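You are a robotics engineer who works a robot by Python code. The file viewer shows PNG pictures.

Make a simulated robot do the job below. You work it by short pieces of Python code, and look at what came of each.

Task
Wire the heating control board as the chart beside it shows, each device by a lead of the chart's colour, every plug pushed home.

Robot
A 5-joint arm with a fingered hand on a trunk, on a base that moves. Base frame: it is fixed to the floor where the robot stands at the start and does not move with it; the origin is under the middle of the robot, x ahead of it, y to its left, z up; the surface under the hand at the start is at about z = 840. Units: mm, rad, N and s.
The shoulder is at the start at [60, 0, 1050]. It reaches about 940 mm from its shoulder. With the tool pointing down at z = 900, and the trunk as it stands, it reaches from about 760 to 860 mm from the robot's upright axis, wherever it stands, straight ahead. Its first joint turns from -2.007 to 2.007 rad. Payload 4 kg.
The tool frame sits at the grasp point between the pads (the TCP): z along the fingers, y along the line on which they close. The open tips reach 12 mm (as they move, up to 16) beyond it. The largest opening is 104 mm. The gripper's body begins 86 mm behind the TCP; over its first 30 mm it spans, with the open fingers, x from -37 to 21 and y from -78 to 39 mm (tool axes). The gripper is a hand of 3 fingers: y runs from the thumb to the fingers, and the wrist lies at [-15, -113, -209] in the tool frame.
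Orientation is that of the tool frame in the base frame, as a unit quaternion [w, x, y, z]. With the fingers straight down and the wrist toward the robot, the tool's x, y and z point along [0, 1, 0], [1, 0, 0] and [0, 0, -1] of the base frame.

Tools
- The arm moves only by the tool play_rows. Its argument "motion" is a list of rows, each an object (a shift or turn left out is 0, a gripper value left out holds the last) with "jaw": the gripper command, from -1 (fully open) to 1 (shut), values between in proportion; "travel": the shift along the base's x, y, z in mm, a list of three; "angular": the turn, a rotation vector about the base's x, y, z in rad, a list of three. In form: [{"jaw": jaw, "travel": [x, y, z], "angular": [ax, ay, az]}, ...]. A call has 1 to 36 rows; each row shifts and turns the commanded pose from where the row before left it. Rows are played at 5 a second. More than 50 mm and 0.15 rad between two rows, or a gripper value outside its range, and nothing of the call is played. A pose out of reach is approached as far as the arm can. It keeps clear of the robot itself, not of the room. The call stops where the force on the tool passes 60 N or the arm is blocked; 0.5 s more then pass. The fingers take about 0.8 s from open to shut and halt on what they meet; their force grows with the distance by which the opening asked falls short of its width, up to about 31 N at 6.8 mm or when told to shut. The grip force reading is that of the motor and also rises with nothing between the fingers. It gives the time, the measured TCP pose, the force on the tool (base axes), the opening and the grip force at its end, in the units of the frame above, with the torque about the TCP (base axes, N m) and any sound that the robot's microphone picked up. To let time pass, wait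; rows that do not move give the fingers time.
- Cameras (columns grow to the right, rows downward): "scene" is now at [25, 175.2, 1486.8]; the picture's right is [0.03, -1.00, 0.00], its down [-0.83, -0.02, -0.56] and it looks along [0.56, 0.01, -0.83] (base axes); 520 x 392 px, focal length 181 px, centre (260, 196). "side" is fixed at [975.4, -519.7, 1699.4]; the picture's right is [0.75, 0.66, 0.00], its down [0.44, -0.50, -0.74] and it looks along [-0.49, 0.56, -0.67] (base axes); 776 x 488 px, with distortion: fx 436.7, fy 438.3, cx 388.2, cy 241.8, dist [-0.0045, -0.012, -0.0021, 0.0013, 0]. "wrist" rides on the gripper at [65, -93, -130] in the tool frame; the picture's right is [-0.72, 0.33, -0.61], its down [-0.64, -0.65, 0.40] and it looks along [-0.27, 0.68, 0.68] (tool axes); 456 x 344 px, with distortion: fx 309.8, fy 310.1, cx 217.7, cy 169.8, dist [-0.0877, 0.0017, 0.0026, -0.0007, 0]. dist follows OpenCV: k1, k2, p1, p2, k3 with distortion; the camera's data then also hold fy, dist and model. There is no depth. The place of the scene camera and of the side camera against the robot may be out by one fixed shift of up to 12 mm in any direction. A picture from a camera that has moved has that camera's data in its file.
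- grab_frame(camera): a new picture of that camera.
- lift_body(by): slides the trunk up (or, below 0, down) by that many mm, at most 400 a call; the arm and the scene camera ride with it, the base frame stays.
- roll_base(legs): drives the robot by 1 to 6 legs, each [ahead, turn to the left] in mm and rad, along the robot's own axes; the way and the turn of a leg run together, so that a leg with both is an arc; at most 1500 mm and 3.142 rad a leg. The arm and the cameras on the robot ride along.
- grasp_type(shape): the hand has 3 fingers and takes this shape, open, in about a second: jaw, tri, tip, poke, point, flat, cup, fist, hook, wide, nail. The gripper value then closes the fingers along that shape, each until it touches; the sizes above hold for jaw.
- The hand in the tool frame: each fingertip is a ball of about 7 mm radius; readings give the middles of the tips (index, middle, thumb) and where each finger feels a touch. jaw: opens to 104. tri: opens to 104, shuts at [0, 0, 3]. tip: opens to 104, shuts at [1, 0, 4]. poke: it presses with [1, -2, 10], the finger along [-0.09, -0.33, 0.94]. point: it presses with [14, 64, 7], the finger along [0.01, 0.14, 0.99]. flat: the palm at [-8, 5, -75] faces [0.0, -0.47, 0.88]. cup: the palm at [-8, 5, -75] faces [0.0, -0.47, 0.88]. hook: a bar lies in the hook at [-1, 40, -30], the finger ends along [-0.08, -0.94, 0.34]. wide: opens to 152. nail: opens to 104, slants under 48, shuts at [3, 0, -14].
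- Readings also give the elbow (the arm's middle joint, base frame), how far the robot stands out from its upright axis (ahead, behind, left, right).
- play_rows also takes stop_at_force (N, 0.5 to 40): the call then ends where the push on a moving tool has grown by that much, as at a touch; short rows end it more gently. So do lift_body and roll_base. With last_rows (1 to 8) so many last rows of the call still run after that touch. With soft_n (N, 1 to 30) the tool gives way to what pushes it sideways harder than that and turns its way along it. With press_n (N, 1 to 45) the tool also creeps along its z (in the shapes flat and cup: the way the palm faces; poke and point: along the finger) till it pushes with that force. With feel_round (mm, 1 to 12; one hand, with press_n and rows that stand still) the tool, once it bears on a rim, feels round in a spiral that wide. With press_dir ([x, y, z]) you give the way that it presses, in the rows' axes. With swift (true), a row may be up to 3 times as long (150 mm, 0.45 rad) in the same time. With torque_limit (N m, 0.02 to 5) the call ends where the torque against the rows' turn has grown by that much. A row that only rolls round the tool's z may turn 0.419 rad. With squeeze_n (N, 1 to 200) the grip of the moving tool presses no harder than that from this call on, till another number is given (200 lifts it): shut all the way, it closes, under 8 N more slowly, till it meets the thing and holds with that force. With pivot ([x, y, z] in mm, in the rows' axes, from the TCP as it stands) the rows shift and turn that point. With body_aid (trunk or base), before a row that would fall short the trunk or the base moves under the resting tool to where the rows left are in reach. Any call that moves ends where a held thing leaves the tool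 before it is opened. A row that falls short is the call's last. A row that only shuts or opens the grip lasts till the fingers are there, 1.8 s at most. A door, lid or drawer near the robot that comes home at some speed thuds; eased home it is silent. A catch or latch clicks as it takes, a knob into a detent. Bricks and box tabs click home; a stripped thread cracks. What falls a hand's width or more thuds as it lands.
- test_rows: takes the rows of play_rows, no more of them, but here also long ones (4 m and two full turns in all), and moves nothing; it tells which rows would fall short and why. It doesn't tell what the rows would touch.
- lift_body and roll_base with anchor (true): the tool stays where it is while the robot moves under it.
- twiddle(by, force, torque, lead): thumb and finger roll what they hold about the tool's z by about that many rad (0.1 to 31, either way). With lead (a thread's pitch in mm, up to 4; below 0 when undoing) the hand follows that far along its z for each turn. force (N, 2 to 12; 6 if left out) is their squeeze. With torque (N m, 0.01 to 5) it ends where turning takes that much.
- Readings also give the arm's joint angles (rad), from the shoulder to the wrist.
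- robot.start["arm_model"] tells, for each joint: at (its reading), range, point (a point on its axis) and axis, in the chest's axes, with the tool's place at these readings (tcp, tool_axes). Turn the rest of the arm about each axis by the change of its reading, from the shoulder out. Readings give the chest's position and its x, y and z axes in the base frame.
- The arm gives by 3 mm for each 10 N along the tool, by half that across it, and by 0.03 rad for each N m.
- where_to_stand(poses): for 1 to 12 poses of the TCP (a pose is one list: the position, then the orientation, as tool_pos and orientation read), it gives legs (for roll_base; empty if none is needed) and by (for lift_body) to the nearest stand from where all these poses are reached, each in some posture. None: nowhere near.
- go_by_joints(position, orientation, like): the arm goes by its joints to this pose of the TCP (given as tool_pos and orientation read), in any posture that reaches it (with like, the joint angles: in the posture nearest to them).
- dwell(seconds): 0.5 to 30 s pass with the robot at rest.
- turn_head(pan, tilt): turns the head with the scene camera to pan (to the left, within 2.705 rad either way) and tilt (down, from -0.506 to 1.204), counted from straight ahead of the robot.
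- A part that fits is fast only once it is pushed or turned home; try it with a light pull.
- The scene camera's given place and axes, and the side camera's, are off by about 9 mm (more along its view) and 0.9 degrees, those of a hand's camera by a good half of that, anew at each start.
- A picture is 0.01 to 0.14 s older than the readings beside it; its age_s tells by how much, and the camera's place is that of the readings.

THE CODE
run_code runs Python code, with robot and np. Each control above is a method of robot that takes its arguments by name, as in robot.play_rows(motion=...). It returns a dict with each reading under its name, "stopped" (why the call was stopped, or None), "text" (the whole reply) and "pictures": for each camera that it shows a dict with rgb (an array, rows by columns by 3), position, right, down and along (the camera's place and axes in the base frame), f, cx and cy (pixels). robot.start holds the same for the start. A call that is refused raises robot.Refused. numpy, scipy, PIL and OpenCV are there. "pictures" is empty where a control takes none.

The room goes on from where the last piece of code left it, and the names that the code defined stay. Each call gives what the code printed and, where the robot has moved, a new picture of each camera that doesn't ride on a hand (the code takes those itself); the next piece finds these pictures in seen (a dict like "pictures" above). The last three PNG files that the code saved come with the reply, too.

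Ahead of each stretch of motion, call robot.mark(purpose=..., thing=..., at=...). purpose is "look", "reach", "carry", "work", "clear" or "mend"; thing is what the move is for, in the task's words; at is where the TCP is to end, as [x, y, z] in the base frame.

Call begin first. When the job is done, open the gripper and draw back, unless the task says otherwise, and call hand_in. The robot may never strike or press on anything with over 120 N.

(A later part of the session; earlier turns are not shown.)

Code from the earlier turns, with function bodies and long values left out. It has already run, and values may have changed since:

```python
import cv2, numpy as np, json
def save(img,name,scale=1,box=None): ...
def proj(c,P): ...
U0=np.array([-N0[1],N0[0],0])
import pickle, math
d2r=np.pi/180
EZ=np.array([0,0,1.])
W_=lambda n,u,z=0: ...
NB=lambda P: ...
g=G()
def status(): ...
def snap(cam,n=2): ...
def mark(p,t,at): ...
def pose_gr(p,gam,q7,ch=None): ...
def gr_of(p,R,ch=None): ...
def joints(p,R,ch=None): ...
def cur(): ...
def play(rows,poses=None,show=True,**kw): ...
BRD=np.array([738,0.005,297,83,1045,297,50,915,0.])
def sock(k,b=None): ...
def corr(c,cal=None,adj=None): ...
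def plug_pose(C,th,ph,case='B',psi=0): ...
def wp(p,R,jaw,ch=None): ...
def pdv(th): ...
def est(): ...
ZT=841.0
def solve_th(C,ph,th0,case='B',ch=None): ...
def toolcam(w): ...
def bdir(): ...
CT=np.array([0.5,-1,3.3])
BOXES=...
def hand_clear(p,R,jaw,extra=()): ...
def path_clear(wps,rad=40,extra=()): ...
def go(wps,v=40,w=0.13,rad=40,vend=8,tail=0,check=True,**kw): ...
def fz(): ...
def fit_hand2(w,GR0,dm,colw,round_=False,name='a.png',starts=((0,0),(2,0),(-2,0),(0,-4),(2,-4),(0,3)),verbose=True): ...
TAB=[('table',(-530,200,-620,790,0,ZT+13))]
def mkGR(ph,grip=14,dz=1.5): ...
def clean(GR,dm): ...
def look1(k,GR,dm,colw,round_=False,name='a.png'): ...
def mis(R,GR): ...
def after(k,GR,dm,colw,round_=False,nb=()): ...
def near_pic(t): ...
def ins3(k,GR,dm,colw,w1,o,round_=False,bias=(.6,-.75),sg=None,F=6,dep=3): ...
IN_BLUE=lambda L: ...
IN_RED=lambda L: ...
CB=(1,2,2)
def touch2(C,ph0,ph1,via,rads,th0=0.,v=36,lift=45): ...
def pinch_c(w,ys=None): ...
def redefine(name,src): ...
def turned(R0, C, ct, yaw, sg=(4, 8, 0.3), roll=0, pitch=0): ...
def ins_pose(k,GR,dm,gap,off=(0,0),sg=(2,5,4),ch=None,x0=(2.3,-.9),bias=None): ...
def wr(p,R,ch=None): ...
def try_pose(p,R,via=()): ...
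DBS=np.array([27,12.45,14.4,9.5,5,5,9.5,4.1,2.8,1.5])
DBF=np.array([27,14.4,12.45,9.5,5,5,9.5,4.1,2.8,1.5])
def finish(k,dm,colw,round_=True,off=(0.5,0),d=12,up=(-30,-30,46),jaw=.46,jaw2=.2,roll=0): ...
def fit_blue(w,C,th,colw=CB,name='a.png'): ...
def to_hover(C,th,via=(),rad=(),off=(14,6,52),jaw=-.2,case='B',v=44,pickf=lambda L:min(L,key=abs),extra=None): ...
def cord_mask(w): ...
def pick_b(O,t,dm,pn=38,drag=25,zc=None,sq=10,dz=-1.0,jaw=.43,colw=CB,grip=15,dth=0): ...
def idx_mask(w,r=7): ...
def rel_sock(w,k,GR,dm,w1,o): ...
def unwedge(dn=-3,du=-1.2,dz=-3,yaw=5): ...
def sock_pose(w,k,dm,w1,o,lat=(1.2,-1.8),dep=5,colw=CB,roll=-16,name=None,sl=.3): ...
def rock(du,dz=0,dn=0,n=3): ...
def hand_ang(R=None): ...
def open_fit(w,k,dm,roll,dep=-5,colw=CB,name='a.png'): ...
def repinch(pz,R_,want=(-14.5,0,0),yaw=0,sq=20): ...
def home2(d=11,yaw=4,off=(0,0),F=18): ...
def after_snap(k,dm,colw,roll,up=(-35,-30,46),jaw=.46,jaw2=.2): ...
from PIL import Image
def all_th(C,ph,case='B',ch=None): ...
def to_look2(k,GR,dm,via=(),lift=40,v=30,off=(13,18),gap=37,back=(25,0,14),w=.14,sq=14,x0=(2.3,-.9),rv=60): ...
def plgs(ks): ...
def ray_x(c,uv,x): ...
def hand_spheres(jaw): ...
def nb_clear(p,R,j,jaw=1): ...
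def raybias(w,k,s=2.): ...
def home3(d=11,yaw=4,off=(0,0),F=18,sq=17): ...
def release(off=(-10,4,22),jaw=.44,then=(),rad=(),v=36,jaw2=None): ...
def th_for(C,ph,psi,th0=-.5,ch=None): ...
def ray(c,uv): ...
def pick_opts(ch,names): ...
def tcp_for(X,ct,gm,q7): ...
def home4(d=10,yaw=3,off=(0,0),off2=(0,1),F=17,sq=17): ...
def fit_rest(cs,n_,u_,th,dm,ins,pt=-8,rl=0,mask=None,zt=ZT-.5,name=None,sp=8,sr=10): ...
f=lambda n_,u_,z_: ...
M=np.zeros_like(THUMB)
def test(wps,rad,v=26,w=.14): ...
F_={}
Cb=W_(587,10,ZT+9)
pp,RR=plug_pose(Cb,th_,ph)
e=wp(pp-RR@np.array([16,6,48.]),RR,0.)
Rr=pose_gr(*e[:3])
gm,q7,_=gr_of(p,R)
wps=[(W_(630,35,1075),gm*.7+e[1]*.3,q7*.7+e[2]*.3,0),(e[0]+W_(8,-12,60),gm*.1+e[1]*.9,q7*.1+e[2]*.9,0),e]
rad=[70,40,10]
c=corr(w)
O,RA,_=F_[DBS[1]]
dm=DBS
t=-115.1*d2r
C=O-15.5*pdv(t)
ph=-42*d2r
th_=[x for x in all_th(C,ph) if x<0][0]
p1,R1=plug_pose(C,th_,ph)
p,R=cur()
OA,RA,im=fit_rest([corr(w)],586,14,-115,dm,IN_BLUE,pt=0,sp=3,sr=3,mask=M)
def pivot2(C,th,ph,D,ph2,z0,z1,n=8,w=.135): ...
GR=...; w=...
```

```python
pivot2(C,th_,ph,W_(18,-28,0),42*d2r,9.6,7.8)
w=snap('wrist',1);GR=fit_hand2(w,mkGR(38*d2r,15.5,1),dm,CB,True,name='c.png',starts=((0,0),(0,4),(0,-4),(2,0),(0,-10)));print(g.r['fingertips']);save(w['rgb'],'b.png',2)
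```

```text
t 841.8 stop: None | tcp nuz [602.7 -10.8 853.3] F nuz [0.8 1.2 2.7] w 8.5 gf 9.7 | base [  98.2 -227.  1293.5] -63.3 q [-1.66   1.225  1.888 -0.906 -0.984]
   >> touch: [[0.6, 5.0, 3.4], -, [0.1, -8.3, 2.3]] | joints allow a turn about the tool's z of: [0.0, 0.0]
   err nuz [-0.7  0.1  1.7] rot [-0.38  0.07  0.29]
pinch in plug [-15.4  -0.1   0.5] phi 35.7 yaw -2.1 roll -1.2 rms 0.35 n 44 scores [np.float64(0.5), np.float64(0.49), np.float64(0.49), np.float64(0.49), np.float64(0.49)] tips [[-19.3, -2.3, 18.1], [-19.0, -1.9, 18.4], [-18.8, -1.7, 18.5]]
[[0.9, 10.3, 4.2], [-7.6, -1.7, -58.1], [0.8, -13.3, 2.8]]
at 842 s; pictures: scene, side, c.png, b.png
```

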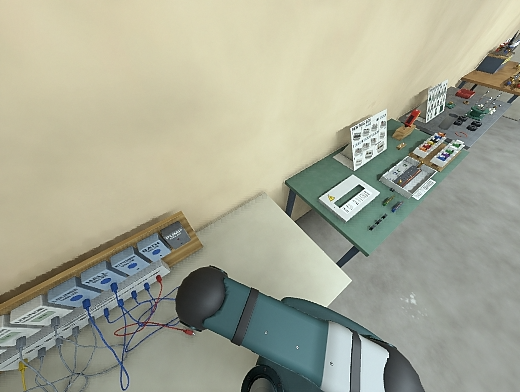

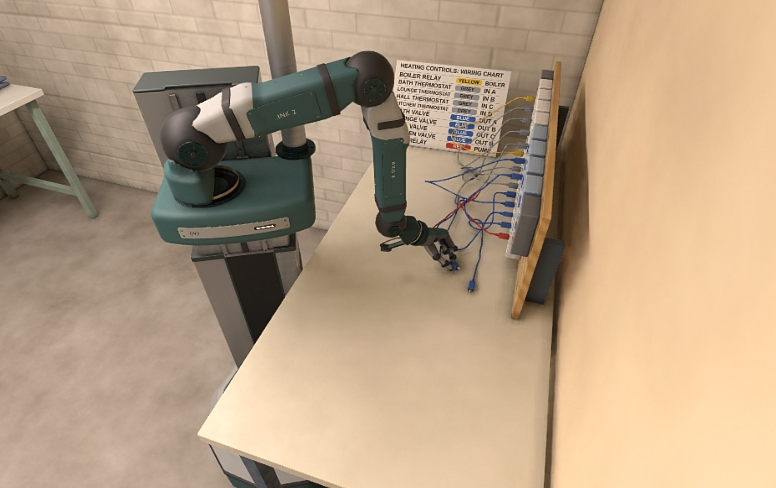

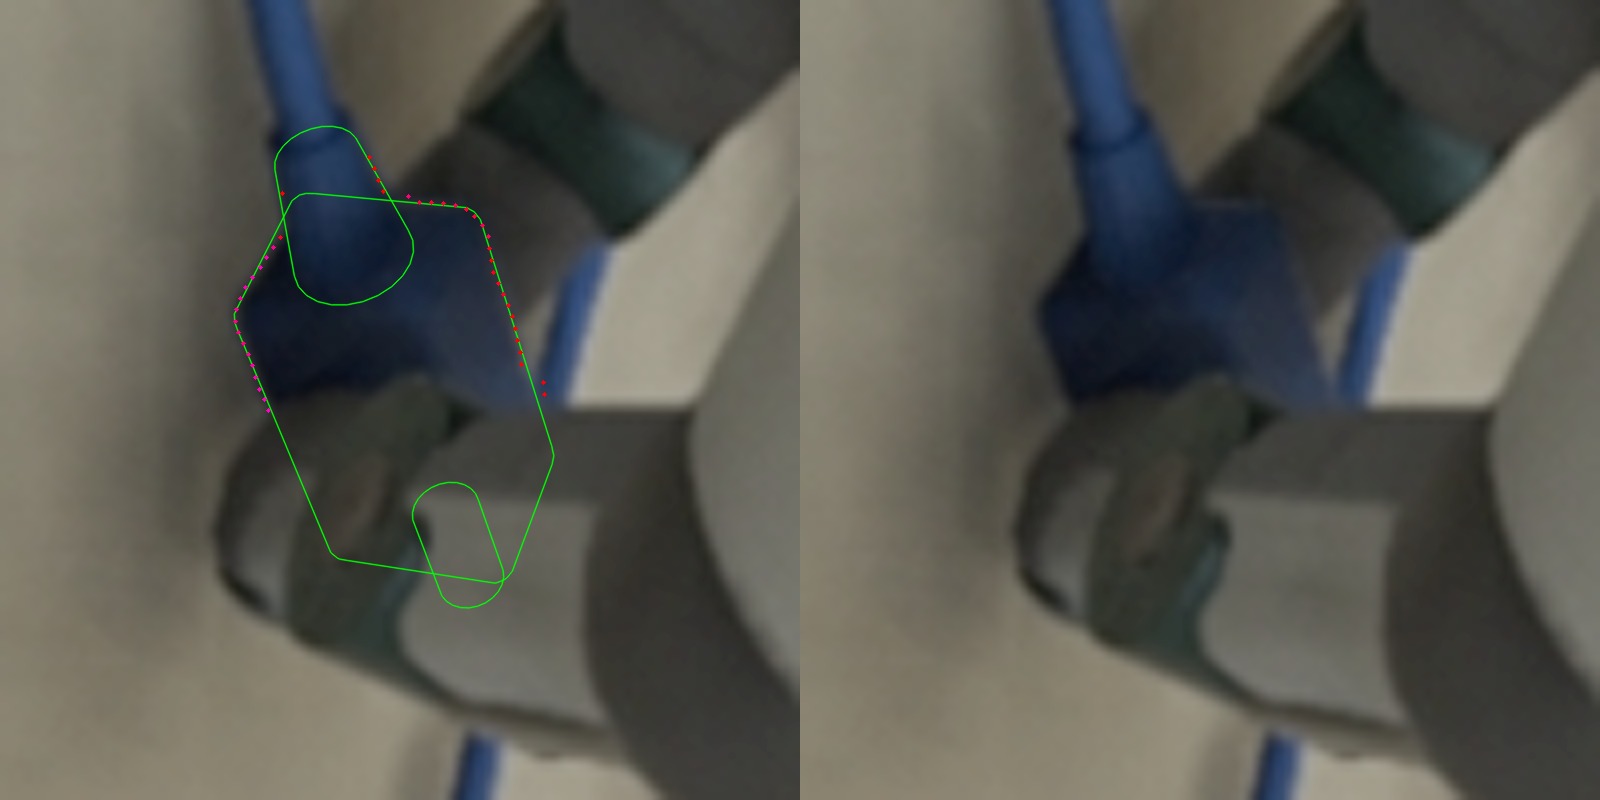

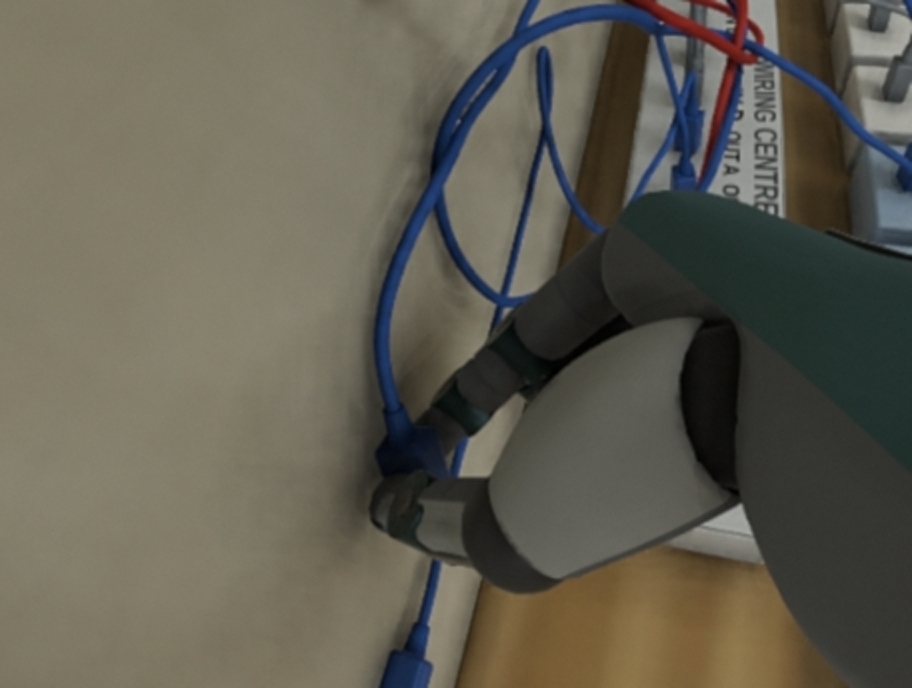

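```python
k='dKitV';Gc=clean(GR,dm);pi_,Ri=ins_pose(k,Gc,dm,40,(10,3),sg=(60,2,2));e=wp(pi_,Ri,1);p,R=est();gm,q7,_=gr_of(p,R)
wps=[(p+EZ*50,gm,q7,1),(W_(615,15,1030),gm*.4+e[1]*.6,q7*.4+e[2]*.6,1),(pi_-bdir()*20-U0*12+EZ*4,)+e[1:],e];rad=[25,60,20,10];print(test(wps,rad),path_clear(wps,rad))
mark('carry',g.thing,sock(k)-bdir()*15);go(wps,v=26,rad=rad,vend=5,squeeze_n=15)
w1,GR,o=look1(k,GR,dm,CB,True);g.w1=w1;print(o,raybias(w1,k));save(w1['rgb'],'b.png',2)
sd=snap('side',3);Image.fromarray(cv2.resize(sd['rgb'][150:310,380:540],None,fx=8,fy=8,interpolation=cv2.INTER_LANCZOS4)).save('c.png')
```

```text
(12, 'every row is in reach', [[-1.75, 0.77, 1.7, 0.05, -1.27], [-1.76, 0.85, 1.54, 0.15, -1.29]]) (56.1, 'dev', array([  0., -12.,   3.]))
t 845.0 stop: None | tcp nuz [ 670.6   98.9 1048. ] F nuz [ 0.1  0.1 -0.2] w 8.7 gf 6.8 | base [  98.5 -227.2 1293.5] -63.3 q [-1.758  0.85   1.536  0.148 -1.281]
   >> touch: [[1.4, 4.7, 4.6], -, [0.1, -8.4, 2.7]] | joints allow a turn about the tool's z of: [0.0, 0.0]
   err nuz [ 0.5 -0.6 -1.6] rot [ 0.06  0.16 -0.24]
pinch in plug [-16.3  -0.1   0.7] phi 25.7 yaw -0.2 roll -2.2 rms 0.18 n 47 scores [np.float64(0.87), np.float64(0.87), np.float64(0.86)] tips [[-22.1, -1.7, 15.2], [-22.1, -1.6, 15.4], [-21.9, -1.4, 15.4]]
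    dKitV du 0.7 dz 1.9 area 34 size 6.8 x 6.6 True
  tip-model [-38.2  12.    6.8] mis [-21.   10.7   5.1]
[0.652 1.923] [ 0.586 -1.074]
at 845 s; pictures: scene, side, a.png, b.png, c.png
```

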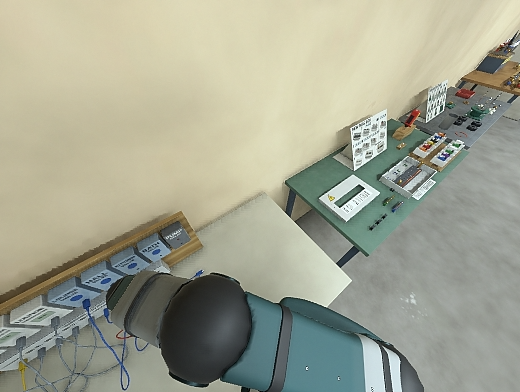

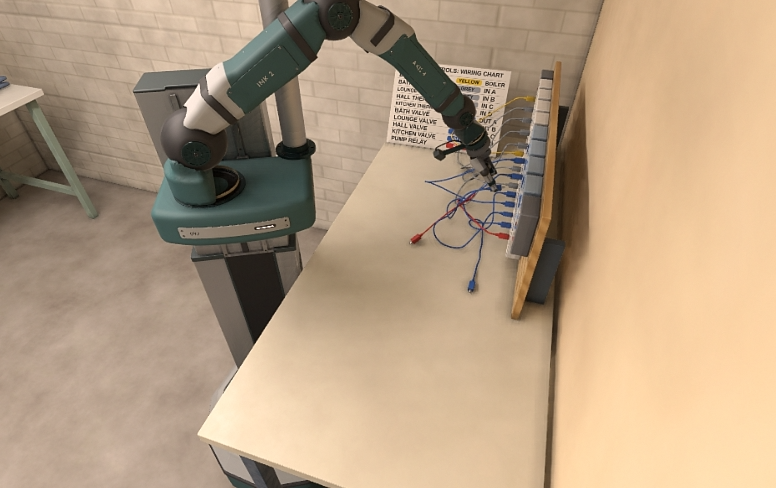

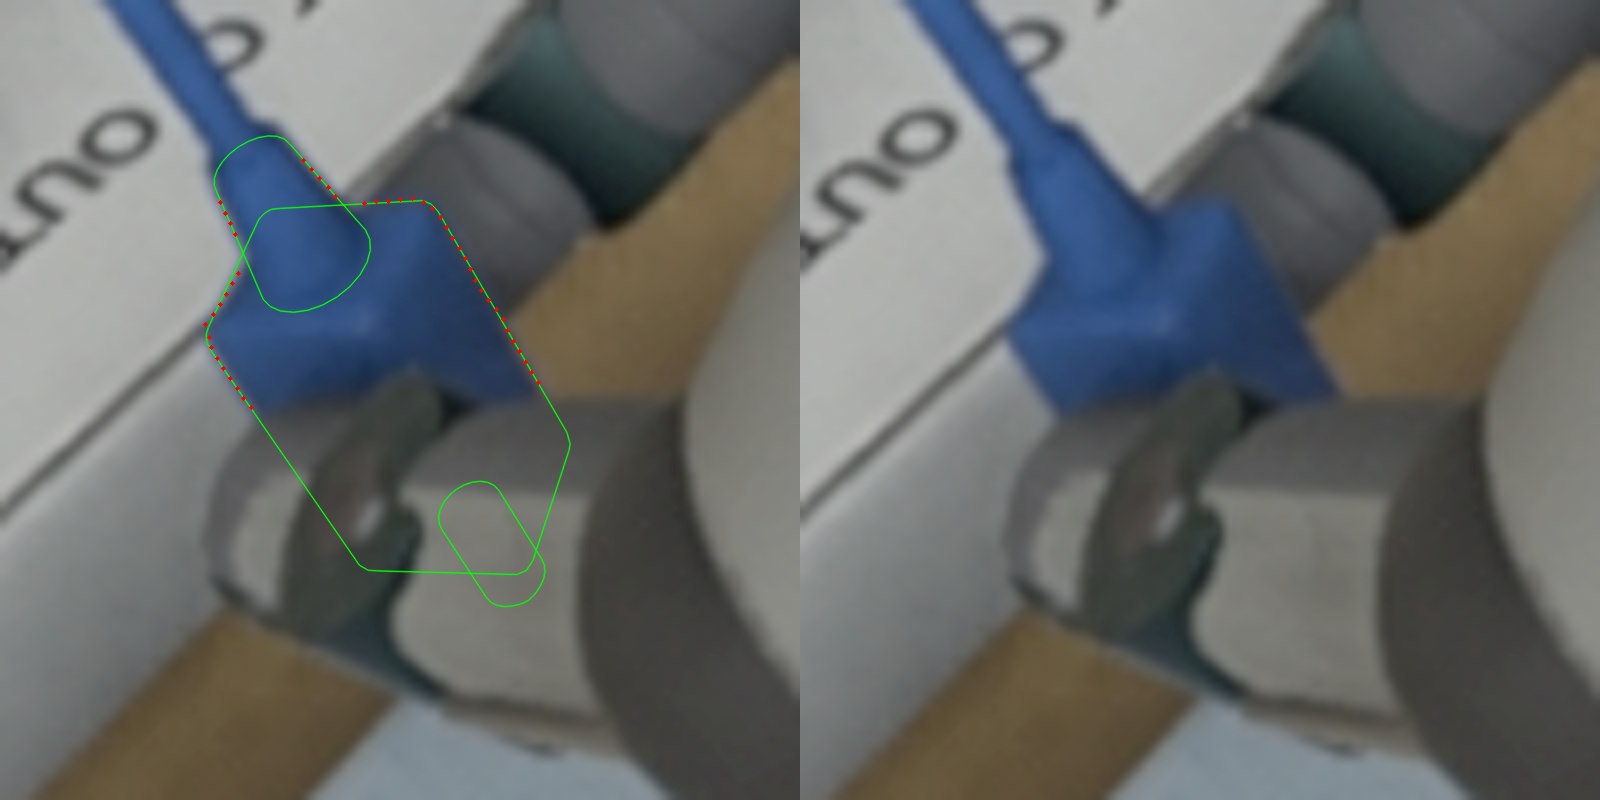

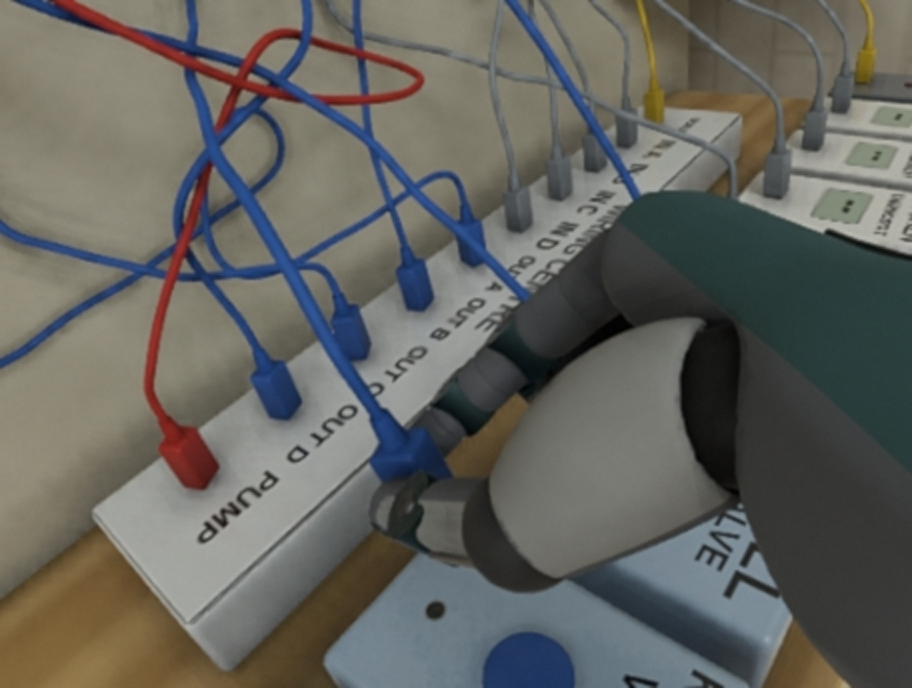

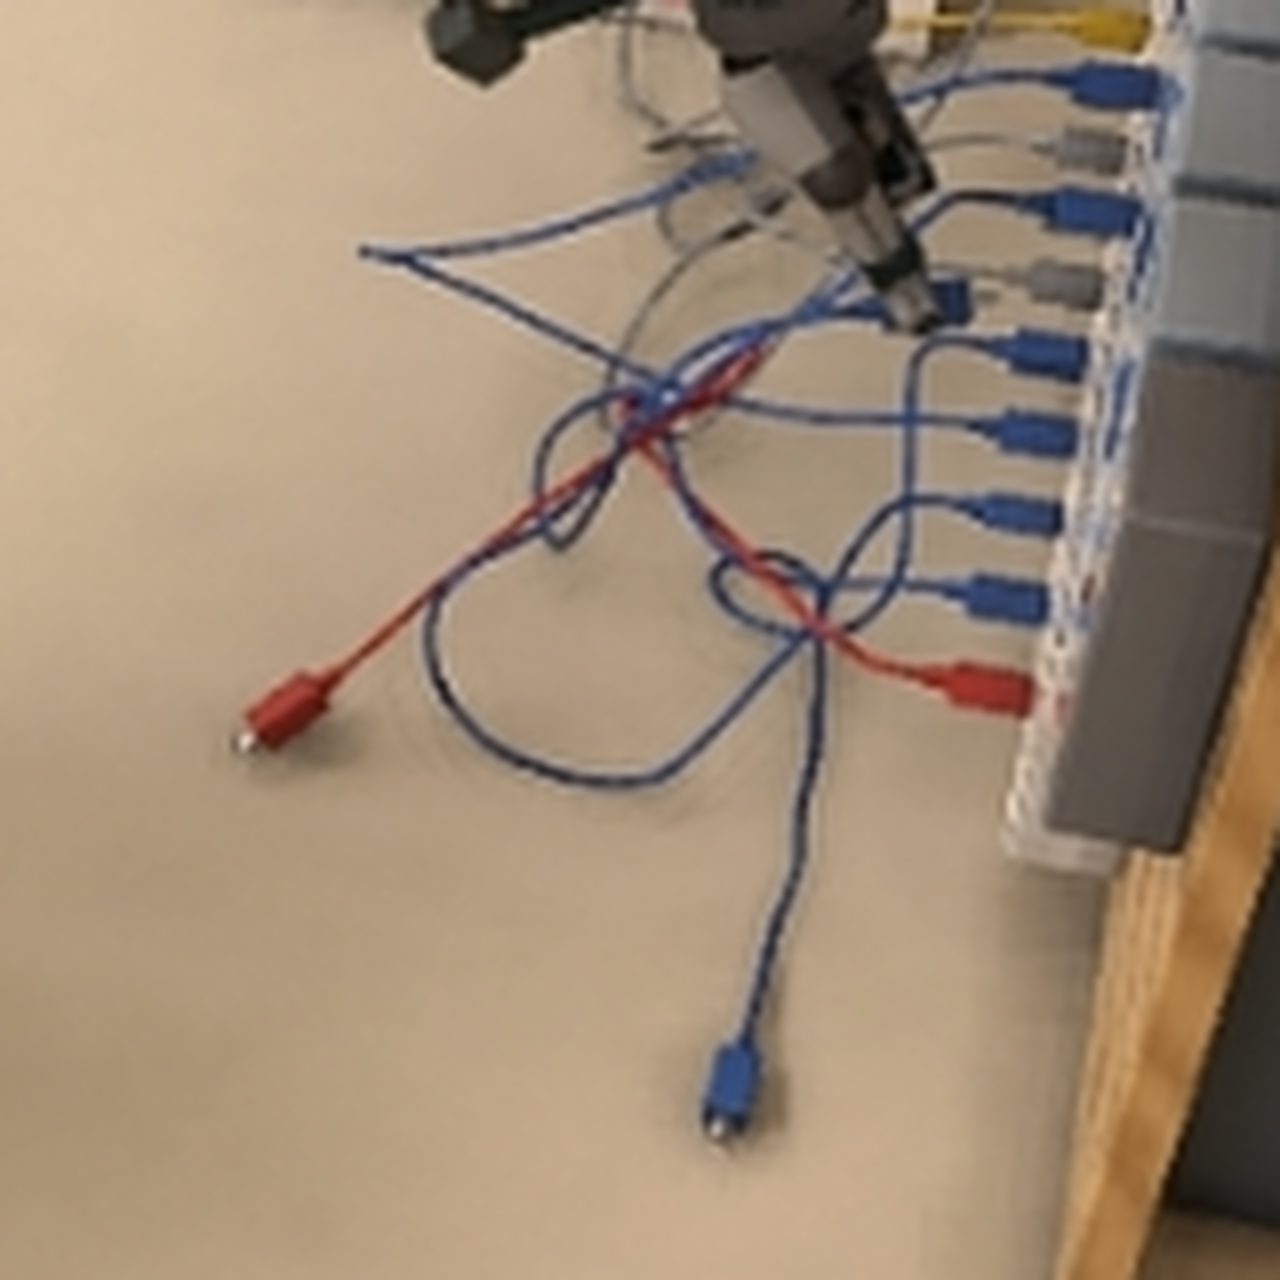

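```python
import inspect
print(BOXES.keys())
status()
w1,GR,o=look1(k,GR,dm,CB,True)
print(GR,o)
```

```text
dict_keys(['hub', 'dev', 'board', 'wall'])
t 845.0 stop: None | tcp nuz [ 670.6   98.9 1048. ] F nuz [ 0.1  0.1 -0.2] w 8.7 gf 6.8 | base [  98.5 -227.2 1293.5] -63.3 q [-1.758  0.85   1.536  0.148 -1.281]
   >> touch: [[1.4, 4.7, 4.6], -, [0.1, -8.4, 2.7]] | joints allow a turn about the tool's z of: [0.0, 0.0]
pinch in plug [-16.5  -0.2   0.7] phi 23.9 yaw -2.0 roll -2.0 rms 0.16 n 51 scores [np.float64(0.89), np.float64(0.89), np.float64(0.88)] tips [[-22.7, -2.5, 14.6], [-22.7, -2.4, 14.7], [-22.5, -2.2, 14.8]]
    dKitV du 0.7 dz 1.9 area 34 size 6.8 x 6.6 True
  tip-model [-38.   11.6   7.8] mis [-20.9  12.6   5.5]
(array([-13.997,  -2.184,  10.73 ]), array([[-0.914, -0.019, -0.405],
       [-0.035,  0.999,  0.034],
       [ 0.404,  0.045, -0.914]])) [0.658 1.92 ]
at 845 s; pictures: a.png
```

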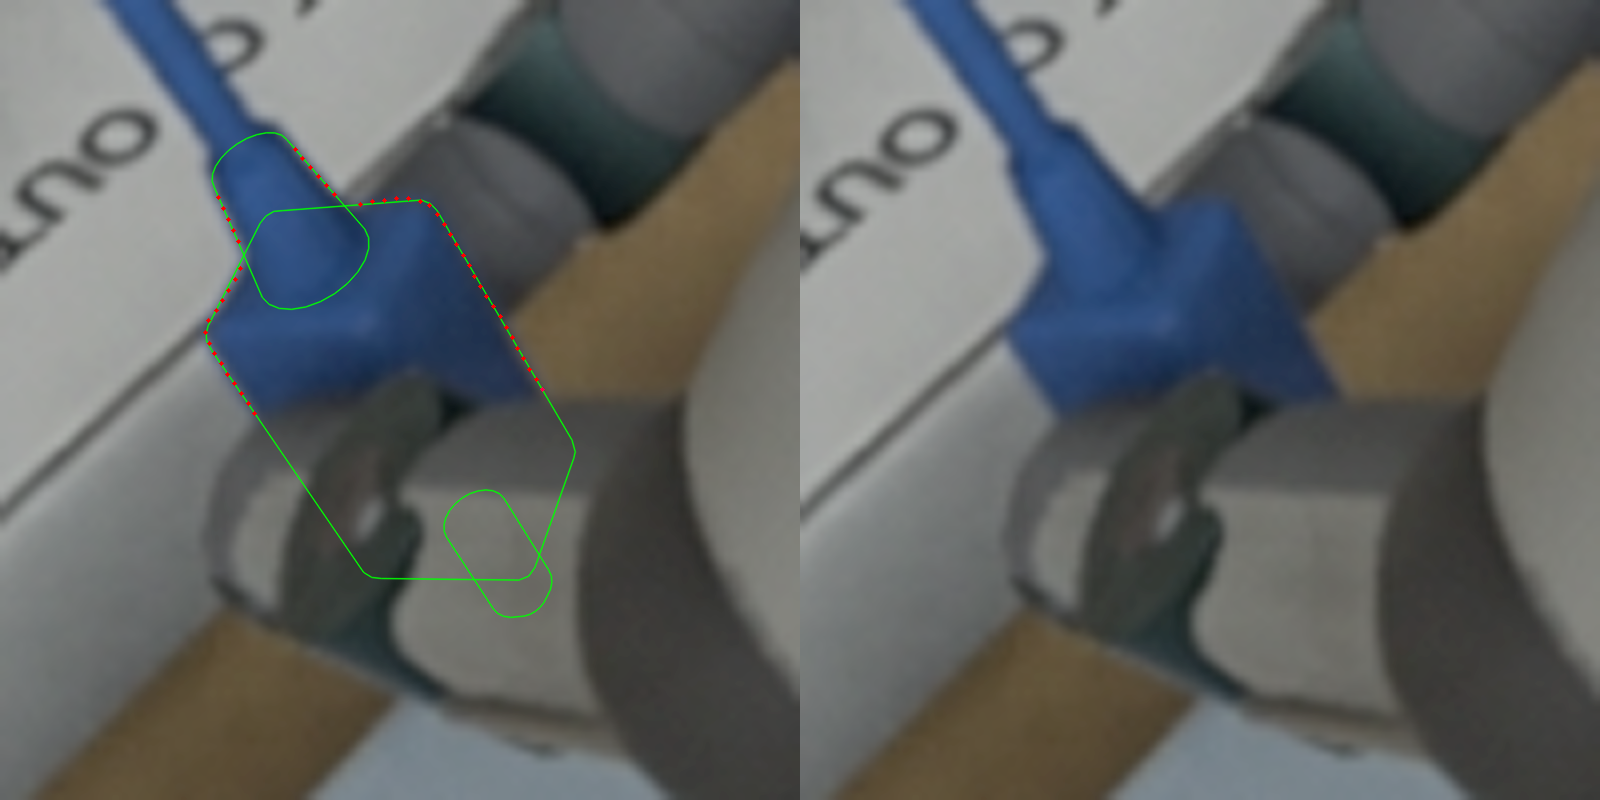

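```python
print(BOXES, BRD)
Gc=clean(GR,dm)
for gap in (7,-9.5):
    p_,R_=ins_pose(k,Gc,dm,gap,(1.4,.7),sg=(60,2,2))
    print(gap,NB(p_).round(1),joints(p_,R_),mis(R_,Gc).round(1),hand_clear(p_,R_,1),hand_clear(p_,R_,.44),nb_clear(p_,R_,'dHallV'),'z axis',NB(R_[:,2]).round(2))
sc=snap('scene',1);sd=snap('side',1)
Image.fromarray(w1['rgb']).resize((912,688),Image.LANCZOS).save('a.png')
```

```text
{'hub': (0, 42, 25, 570, 882, 976), 'dev': (0, 42, -120, 714, 1023, 1139), 'board': (40, 60, -145, 740, 841, 1160), 'wall': (135, 300, -3000, 3000, 0, 3000)} [ 738.768    0.01   297.166   84.009 1044.413  297.305   50.012  914.441   -0.095]
7 [ 702.8   91.3 1047.6] (array([-1.719,  1.002,  1.17 ,  0.574, -1.234]), 619.8590422449221) [-27.    1.    3.5] (23.9, 'dev', array([  0., -12.,   3.])) (23.4, 'dev', array([  0., -21.,   3.])) (np.float64(31.7), array([-12.,  29., -28.]), 'dn 37 du -40 dz 17') z axis [ 0.43 -0.39 -0.81]
-9.5 [ 719.3   91.2 1047.6] (array([-1.706,  1.05 ,  1.077,  0.624, -1.248]), 634.1443656044922) [-27.3   1.    3.5] (7.4, 'dev', array([  0., -12.,   3.])) (6.9, 'dev', array([  0., -21.,   3.])) (np.float64(27.7), array([-12.,  29., -28.]), 'dn 20 du -40 dz 17') z axis [ 0.43 -0.4  -0.81]
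at 845 s; pictures: a.png
```

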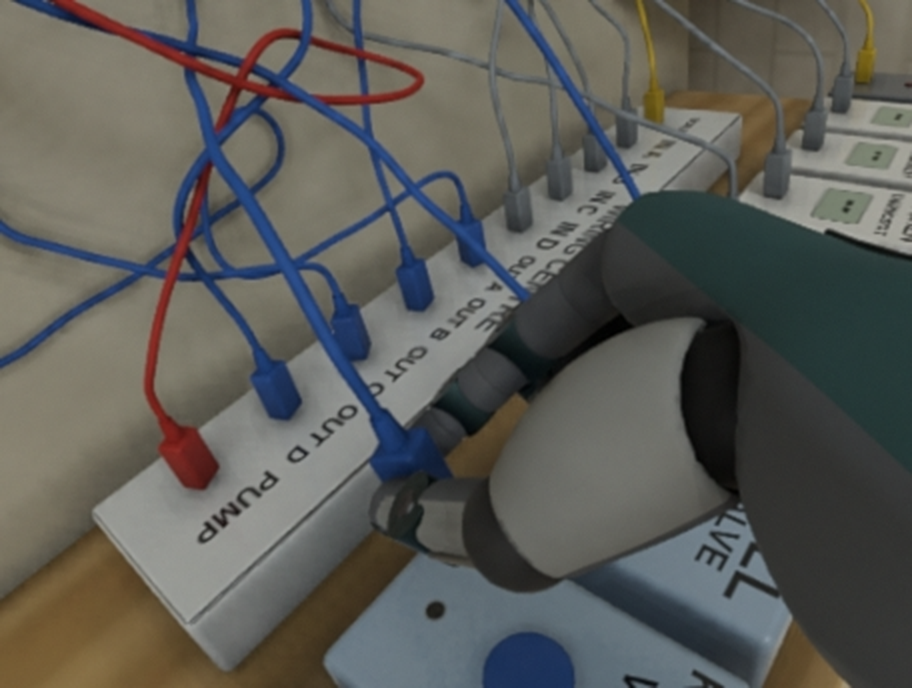

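```python
p_,R_=ins_pose(k,Gc,dm,-10,(1.4,.7),sg=(60,2,2))
H=hand_spheres(1);d=p_+H[:,:3]@R_.T-sock(k)
for h,dd in zip(H,d):
    if -dd@bdir()-h[3]<35: print(h.round(),'dn-r %.0f du %.0f dz %.0f'%(-dd@bdir()-h[3],dd@U0,dd[2]))
c=corr(w1)
for uv in [(529/2,676/2),(485/2,676/2),(573/2,676/2),(529/2,633/2)]:
    dirv=ray(c,uv) if True else None
    print(type(dirv),dirv)
```

```text
[ 1. 11.  3.  7.] dn-r 10 du 12 dz -5
[ 1. 13. -1.  7.] dn-r 12 du 16 dz -2
[ 2. 16. -6.  7.] dn-r 14 du 20 dz -0
[  2.  18. -10.   8.] dn-r 16 du 24 dz 2
[  3.  21. -17.   8.] dn-r 20 du 29 dz 6
[  4.  25. -23.   8.] dn-r 24 du 34 dz 9
[  5.  28. -30.   8.] dn-r 28 du 40 dz 13
[  6.  28. -45.   9.] dn-r 34 du 46 dz 24
[ -8.  -3. -55.   7.] dn-r 26 du 25 dz 52
[ -9.  -1. -49.   7.] dn-r 23 du 24 dz 46
[ -9.   0. -42.   7.] dn-r 20 du 23 dz 41
[-10.   2. -36.   8.] dn-r 16 du 23 dz 35
[-11.  11. -33.   8.] dn-r 15 du 30 dz 29
[-11.  20. -31.   8.] dn-r 13 du 37 dz 23
[-12.  29. -28.   8.] dn-r 12 du 44 dz 17
[-14.  29. -44.   9.] dn-r 16 du 50 dz 30
[-15.  28. -59.  11.] dn-r 20 du 56 dz 44
[-17.  28. -75.  12.] dn-r 24 du 63 dz 57
[ -8.  16. -88.  26.] dn-r 23 du 55 dz 70
[ -9.   1. -99.  27.] dn-r 24 du 46 dz 87
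[ -11.  -14. -110.   29.] dn-r 26 du 38 dz 103
[ -12.  -30. -122.   30.] dn-r 27 du 29 dz 120
[ -13.  -42. -130.   34.] dn-r 25 du 22 dz 132
[ -14.  -53. -137.   38.] dn-r 23 du 15 dz 144
[ -15.  -65. -145.   42.] dn-r 21 du 8 dz 156
[ -15.  -81. -166.   44.] dn-r 27 du 2 dz 181
[ -15.  -97. -187.   46.] dn-r 33 du -4 dz 205
[  0. -12.   3.   8.] dn-r 7 du -8 dz 6
[  0. -14.  -5.   8.] dn-r 10 du -7 dz 13
[  1. -17. -12.   8.] dn-r 14 du -6 dz 20
[  1. -19. -20.   8.] dn-r 17 du -5 dz 28
[  2. -25. -31.   9.] dn-r 21 du -6 dz 39
[  3. -30. -41.  11.] dn-r 25 du -7 dz 49
[  4. -36. -52.  12.] dn-r 29 du -8 dz 60
[  4. -36. -65.  15.] dn-r 32 du -3 dz 70
<class 'numpy.ndarray'> [ 0.723  0.623 -0.298]
<class 'numpy.ndarray'> [ 0.733  0.585 -0.348]
<class 'numpy.ndarray'> [ 0.711  0.658 -0.248]
<class 'numpy.ndarray'> [ 0.683  0.653 -0.326]
at 845 s; pictures: none, as the robot has not moved
```

```python
mark('carry',g.thing,sock(k)-bdir()*20)
play([{'jaw':1}],squeeze_n=16)
ok=ins3(k,GR,dm,CB,w1,o,True,bias=(.7,-1.2))
g.w1=w1
if ok:
    GR=after(k,g.GR,dm,CB,True);rel_sock(g.w,k,GR,dm,w1,o)
```

```text
t 845.5 stop: None | tcp nuz [ 670.4   99.2 1048.1] F nuz [ 0.7 -0.2 -0.2] w 9.4 gf 6.8 | base [  98.3 -227.1 1293.4] -63.3 q [-1.759  0.85   1.536  0.145 -1.281]
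   >> mean force: [0.49, 0.15, -0.09] | touch: [[0.9, 5.0, 4.2], -, [0.5, -7.8, 3.1]] | joints allow a turn about the tool's z of: [0.0, 0.0]
planned mis [-27.    1.    3.5]
t 846.8 stop: None | tcp nuz [ 701.2   90.2 1047.4] F nuz [-0.7  1.   0.5] w 8.9 gf 7.4 | base [  98.5 -227.2 1293.5] -63.3 q [-1.719  0.998  1.175  0.571 -1.23 ]
   >> touch: [[1.6, 6.0, 4.2], -, [1.1, -8.3, 2.6]] | joints allow a turn about the tool's z of: [0.0, 0.0]
   err nuz [-1.5 -1.1 -0.2] rot [-0.01  0.04 -0.19]
pinch in plug [-16.9  -0.2   0.8] phi 21.7 yaw -2.2 roll -2.4 rms 0.15 n 52 scores [np.float64(0.9), np.float64(0.89), np.float64(0.89)] tips [[-23.1, -2.2, 13.8], [-22.9, -1.9, 14.1], [-22.9, -1.9, 14.1]]
  align [ -0.5   -1.25   0.93 973.12] True tip-model [-6.7  1.9  0.6] aim [ 0.9 -0.5] need [-1.  -1.2] mis [-26.9   3.    3.8]
t 848.8 stop: stopped in row 6: the force on the tool changed by as much as was asked; the commanded pose now lies on the row's line, as far along as the tool got | tcp nuz [ 713.9   90.9 1045.9] F nuz [-2.6  0.6 -0.1] w 7.0 gf 13.5 | base [  97.9 -227.  1293.5] -63.3 q [-1.709  1.037  1.107  0.602 -1.232]
   >> touch: [[1.1, 6.0, 4.9], -, [1.3, -6.1, 3.0]] | joints allow a turn about the tool's z of: [0.0, 0.0] | stopped in row 6: the force on the tool changed by as much as was asked; the commanded pose now lies on the row's line, as far along as the tool got
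   err nuz [-10.7   1.4  -1.6] rot [ 0.19 -0.15  0.52]
  rise 1.2 tip-socket [ 4.1  1.3 -0.3]
pinch in plug [-16.3  -0.1   1. ] phi 23.7 yaw -2.6 roll -3.1 rms 0.15 n 52 scores [np.float64(0.89), np.float64(0.89), np.float64(0.89), np.float64(0.88)] tips [[-21.9, -2.0, 15.0], [-21.9, -1.9, 15.0], [-22.0, -2.1, 14.9]]
tip-socket [ 3.6  0.8 -1.8] mis [-29.8   1.7   0.1] cam [ 4.   0.7 -2.4] align [ -1.    -1.25   0.92 575.25] []
  depth 4.0 tip-sock [ 1.  -3.1] q 0.92
at 849 s; pictures: scene, side, a.png, b.png
```

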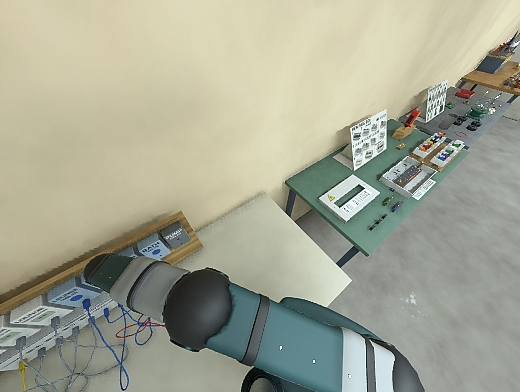

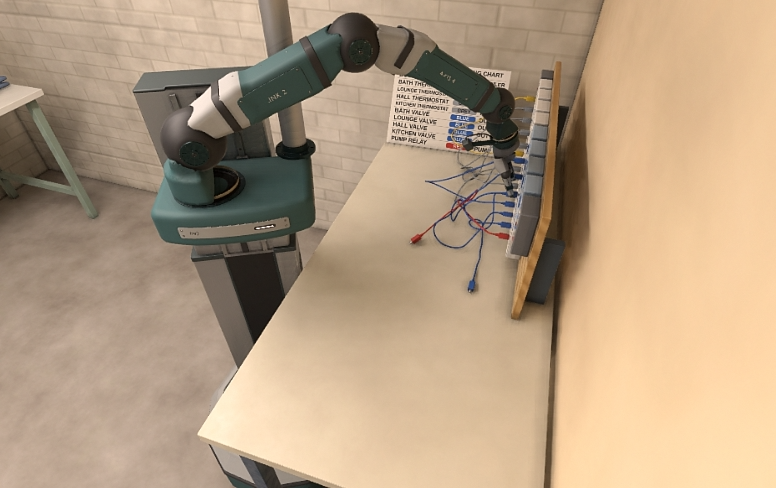

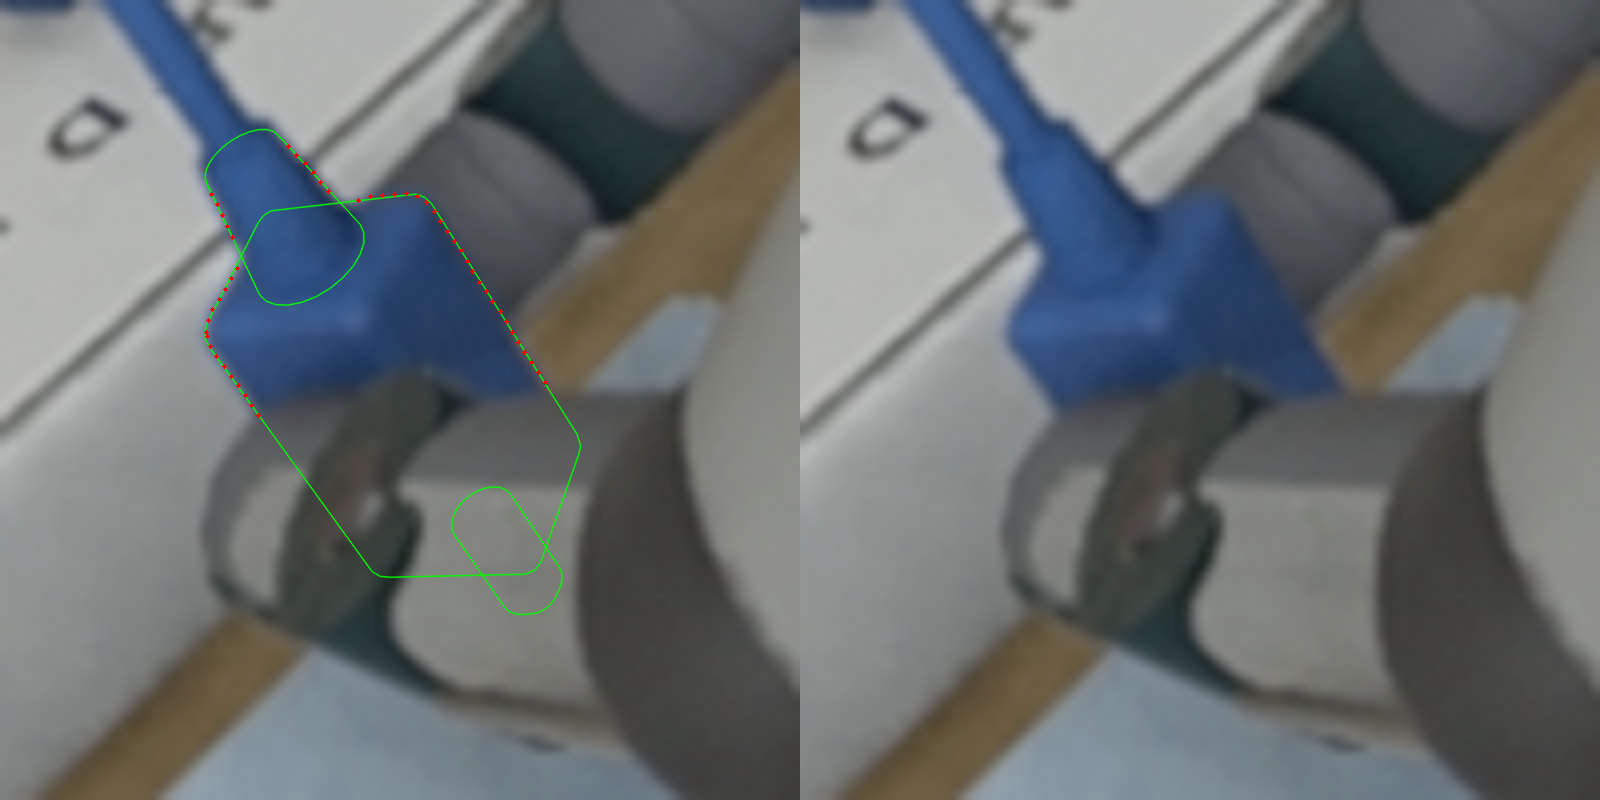

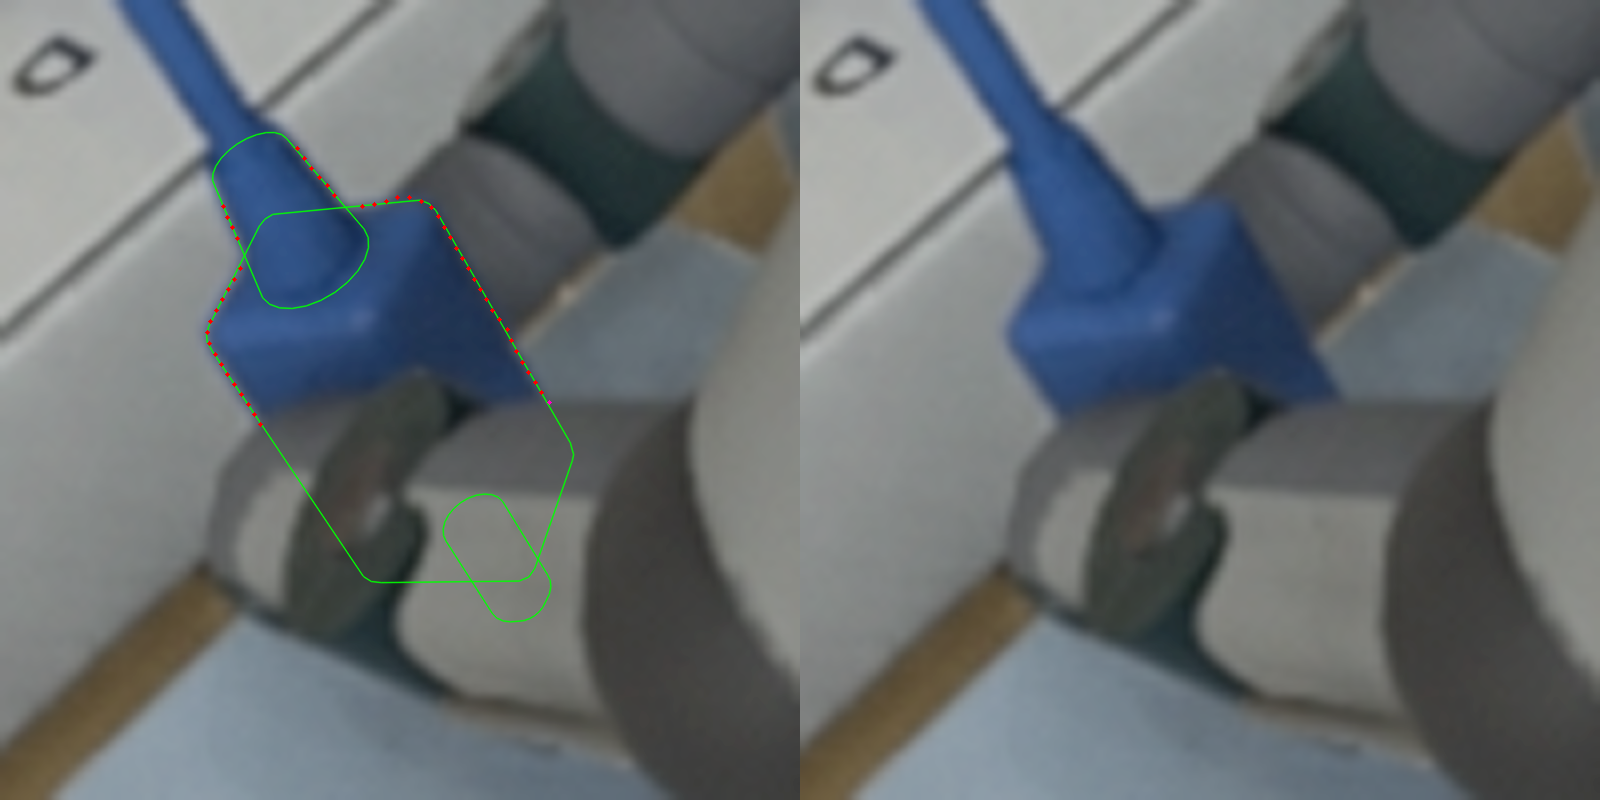

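```python
sn=home4(d=11,yaw=3,off=(1.8,.7),off2=(.8,0));print(sn)
GR=after(k,GR,dm,CB,True);rel_sock(g.w,k,GR,dm,w1,o)
```

```text
turn roll,pitch,yaw [-0.6  1.5  3. ]
t 850.1 stop: None | tcp nuz [ 718.9   93.1 1048.1] F nuz [-14.2  -0.9  -0.2] w 7.5 gf 16.9 | base [  96.3 -227.4 1293.8] -63.3 q [-1.707  1.049  1.08   0.609 -1.276]
   >> touch: [[3.9, 5.4, 3.6], -, [4.5, -7.9, 3.5]] | joints allow a turn about the tool's z of: [0.0, 0.0]
   err nuz [-5.9 -0.2  1.6] rot [-0.04  0.62 -0.38]
   T [ 0.021  0.023 -0.07 ] [[3.4, 8.5, 3.6], [-7.6, -1.7, -58.1], [3.8, -11.4, 2.9]]
False
pinch in plug [-14.8  -0.    1. ] phi 29.4 yaw -3.7 roll -0.7 rms 0.16 n 56 scores [np.float64(0.82), np.float64(0.82), np.float64(0.8), np.float64(0.49)] tips [[-16.7, -2.8, 16.2], [-16.7, -2.8, 16.2], [-16.7, -2.8, 16.2]]
tip-socket [ 4.7  1.5 -1.7] mis [-28.2  -2.2  -0.2] cam [ 6.1  1.9 -1.3] align [ -0.25   0.75   0.85 560.12] []
  depth 6.1 tip-sock [ 1.5 -4. ] q 0.85
at 850 s; pictures: scene, side, b.png
```

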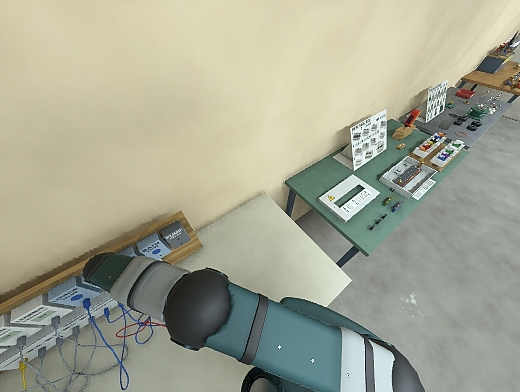

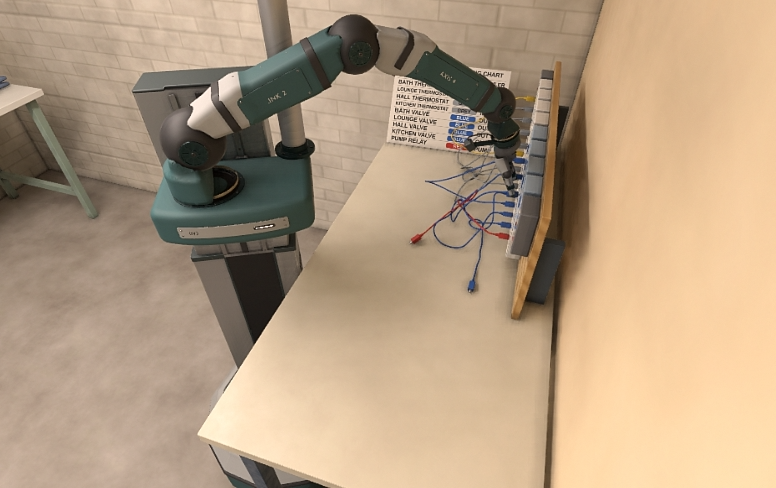

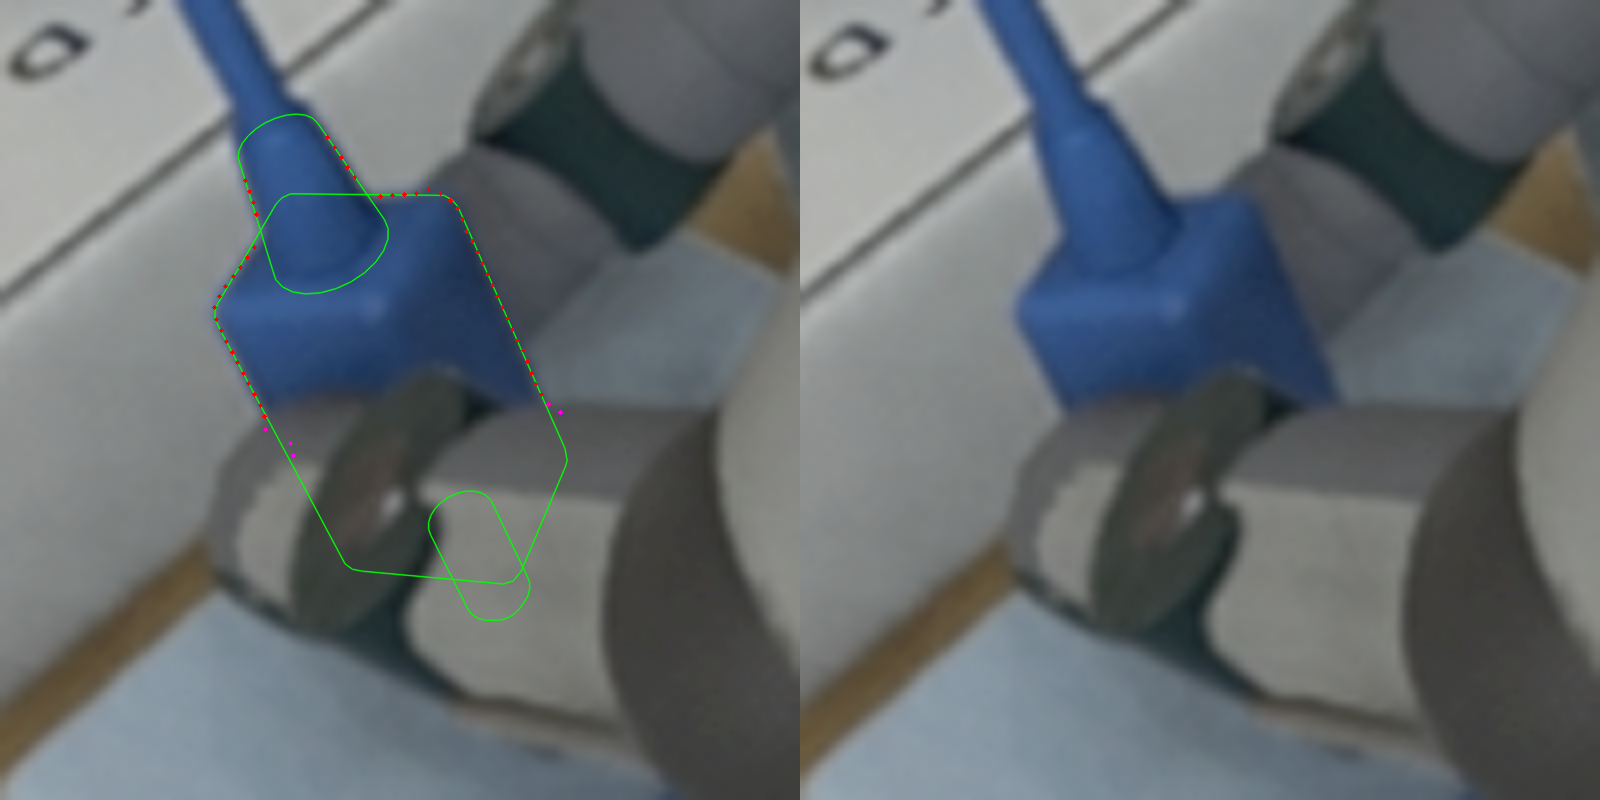

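```python
p,R=est();gm,q7,_=gr_of(p,R)
r=go([(p+W_(0.5,-.5,-1.5),gm,q7,1),(p+W_(2.0,-.8,-2.6),gm,q7,1)],v=2.5,vend=2,rad=.3)
print('snap' in r['text'],NB(np.array(r['torque'])),r['fingertips'])
GR=after(k,GR,dm,CB,True);rel_sock(g.w,k,GR,dm,w1,o)
```

```text
t 850.7 stop: None | tcp nuz [ 721.2   92.4 1046.8] F nuz [-17.   -1.1   3.9] w 7.7 gf 16.7 | base [  95.8 -227.6 1293.9] -63.3 q [-1.705  1.058  1.068  0.613 -1.278]
   >> touch: [[4.2, 5.3, 3.8], -, [3.8, -7.9, 2.9]] | joints allow a turn about the tool's z of: [0.0, 0.0]
   err nuz [-2.6 -0.   2.1] rot [ 0.    0.23 -0.02]
False [-0.002  0.045 -0.08 ] [[3.4, 8.5, 3.6], [-7.6, -1.7, -58.1], [4.5, -12.7, 2.4]]
pinch in plug [-14.6  -0.1   1. ] phi 29.5 yaw -2.6 roll -0.6 rms 0.16 n 57 scores [np.float64(0.82), np.float64(0.81), np.float64(0.81), np.float64(0.81)] tips [[-16.5, -2.5, 15.9], [-16.6, -2.6, 15.8], [-16.4, -2.3, 16.0]]
tip-socket [ 6.7  1.2 -3. ] mis [-28.2  -2.5   0.9] cam [ 7.4  1.6 -2.8] align [ -0.25   0.25   0.84 517.06] []
  depth 7.4 tip-sock [ 1.2 -4.9] q 0.84
at 851 s; pictures: scene, side, b.png
```

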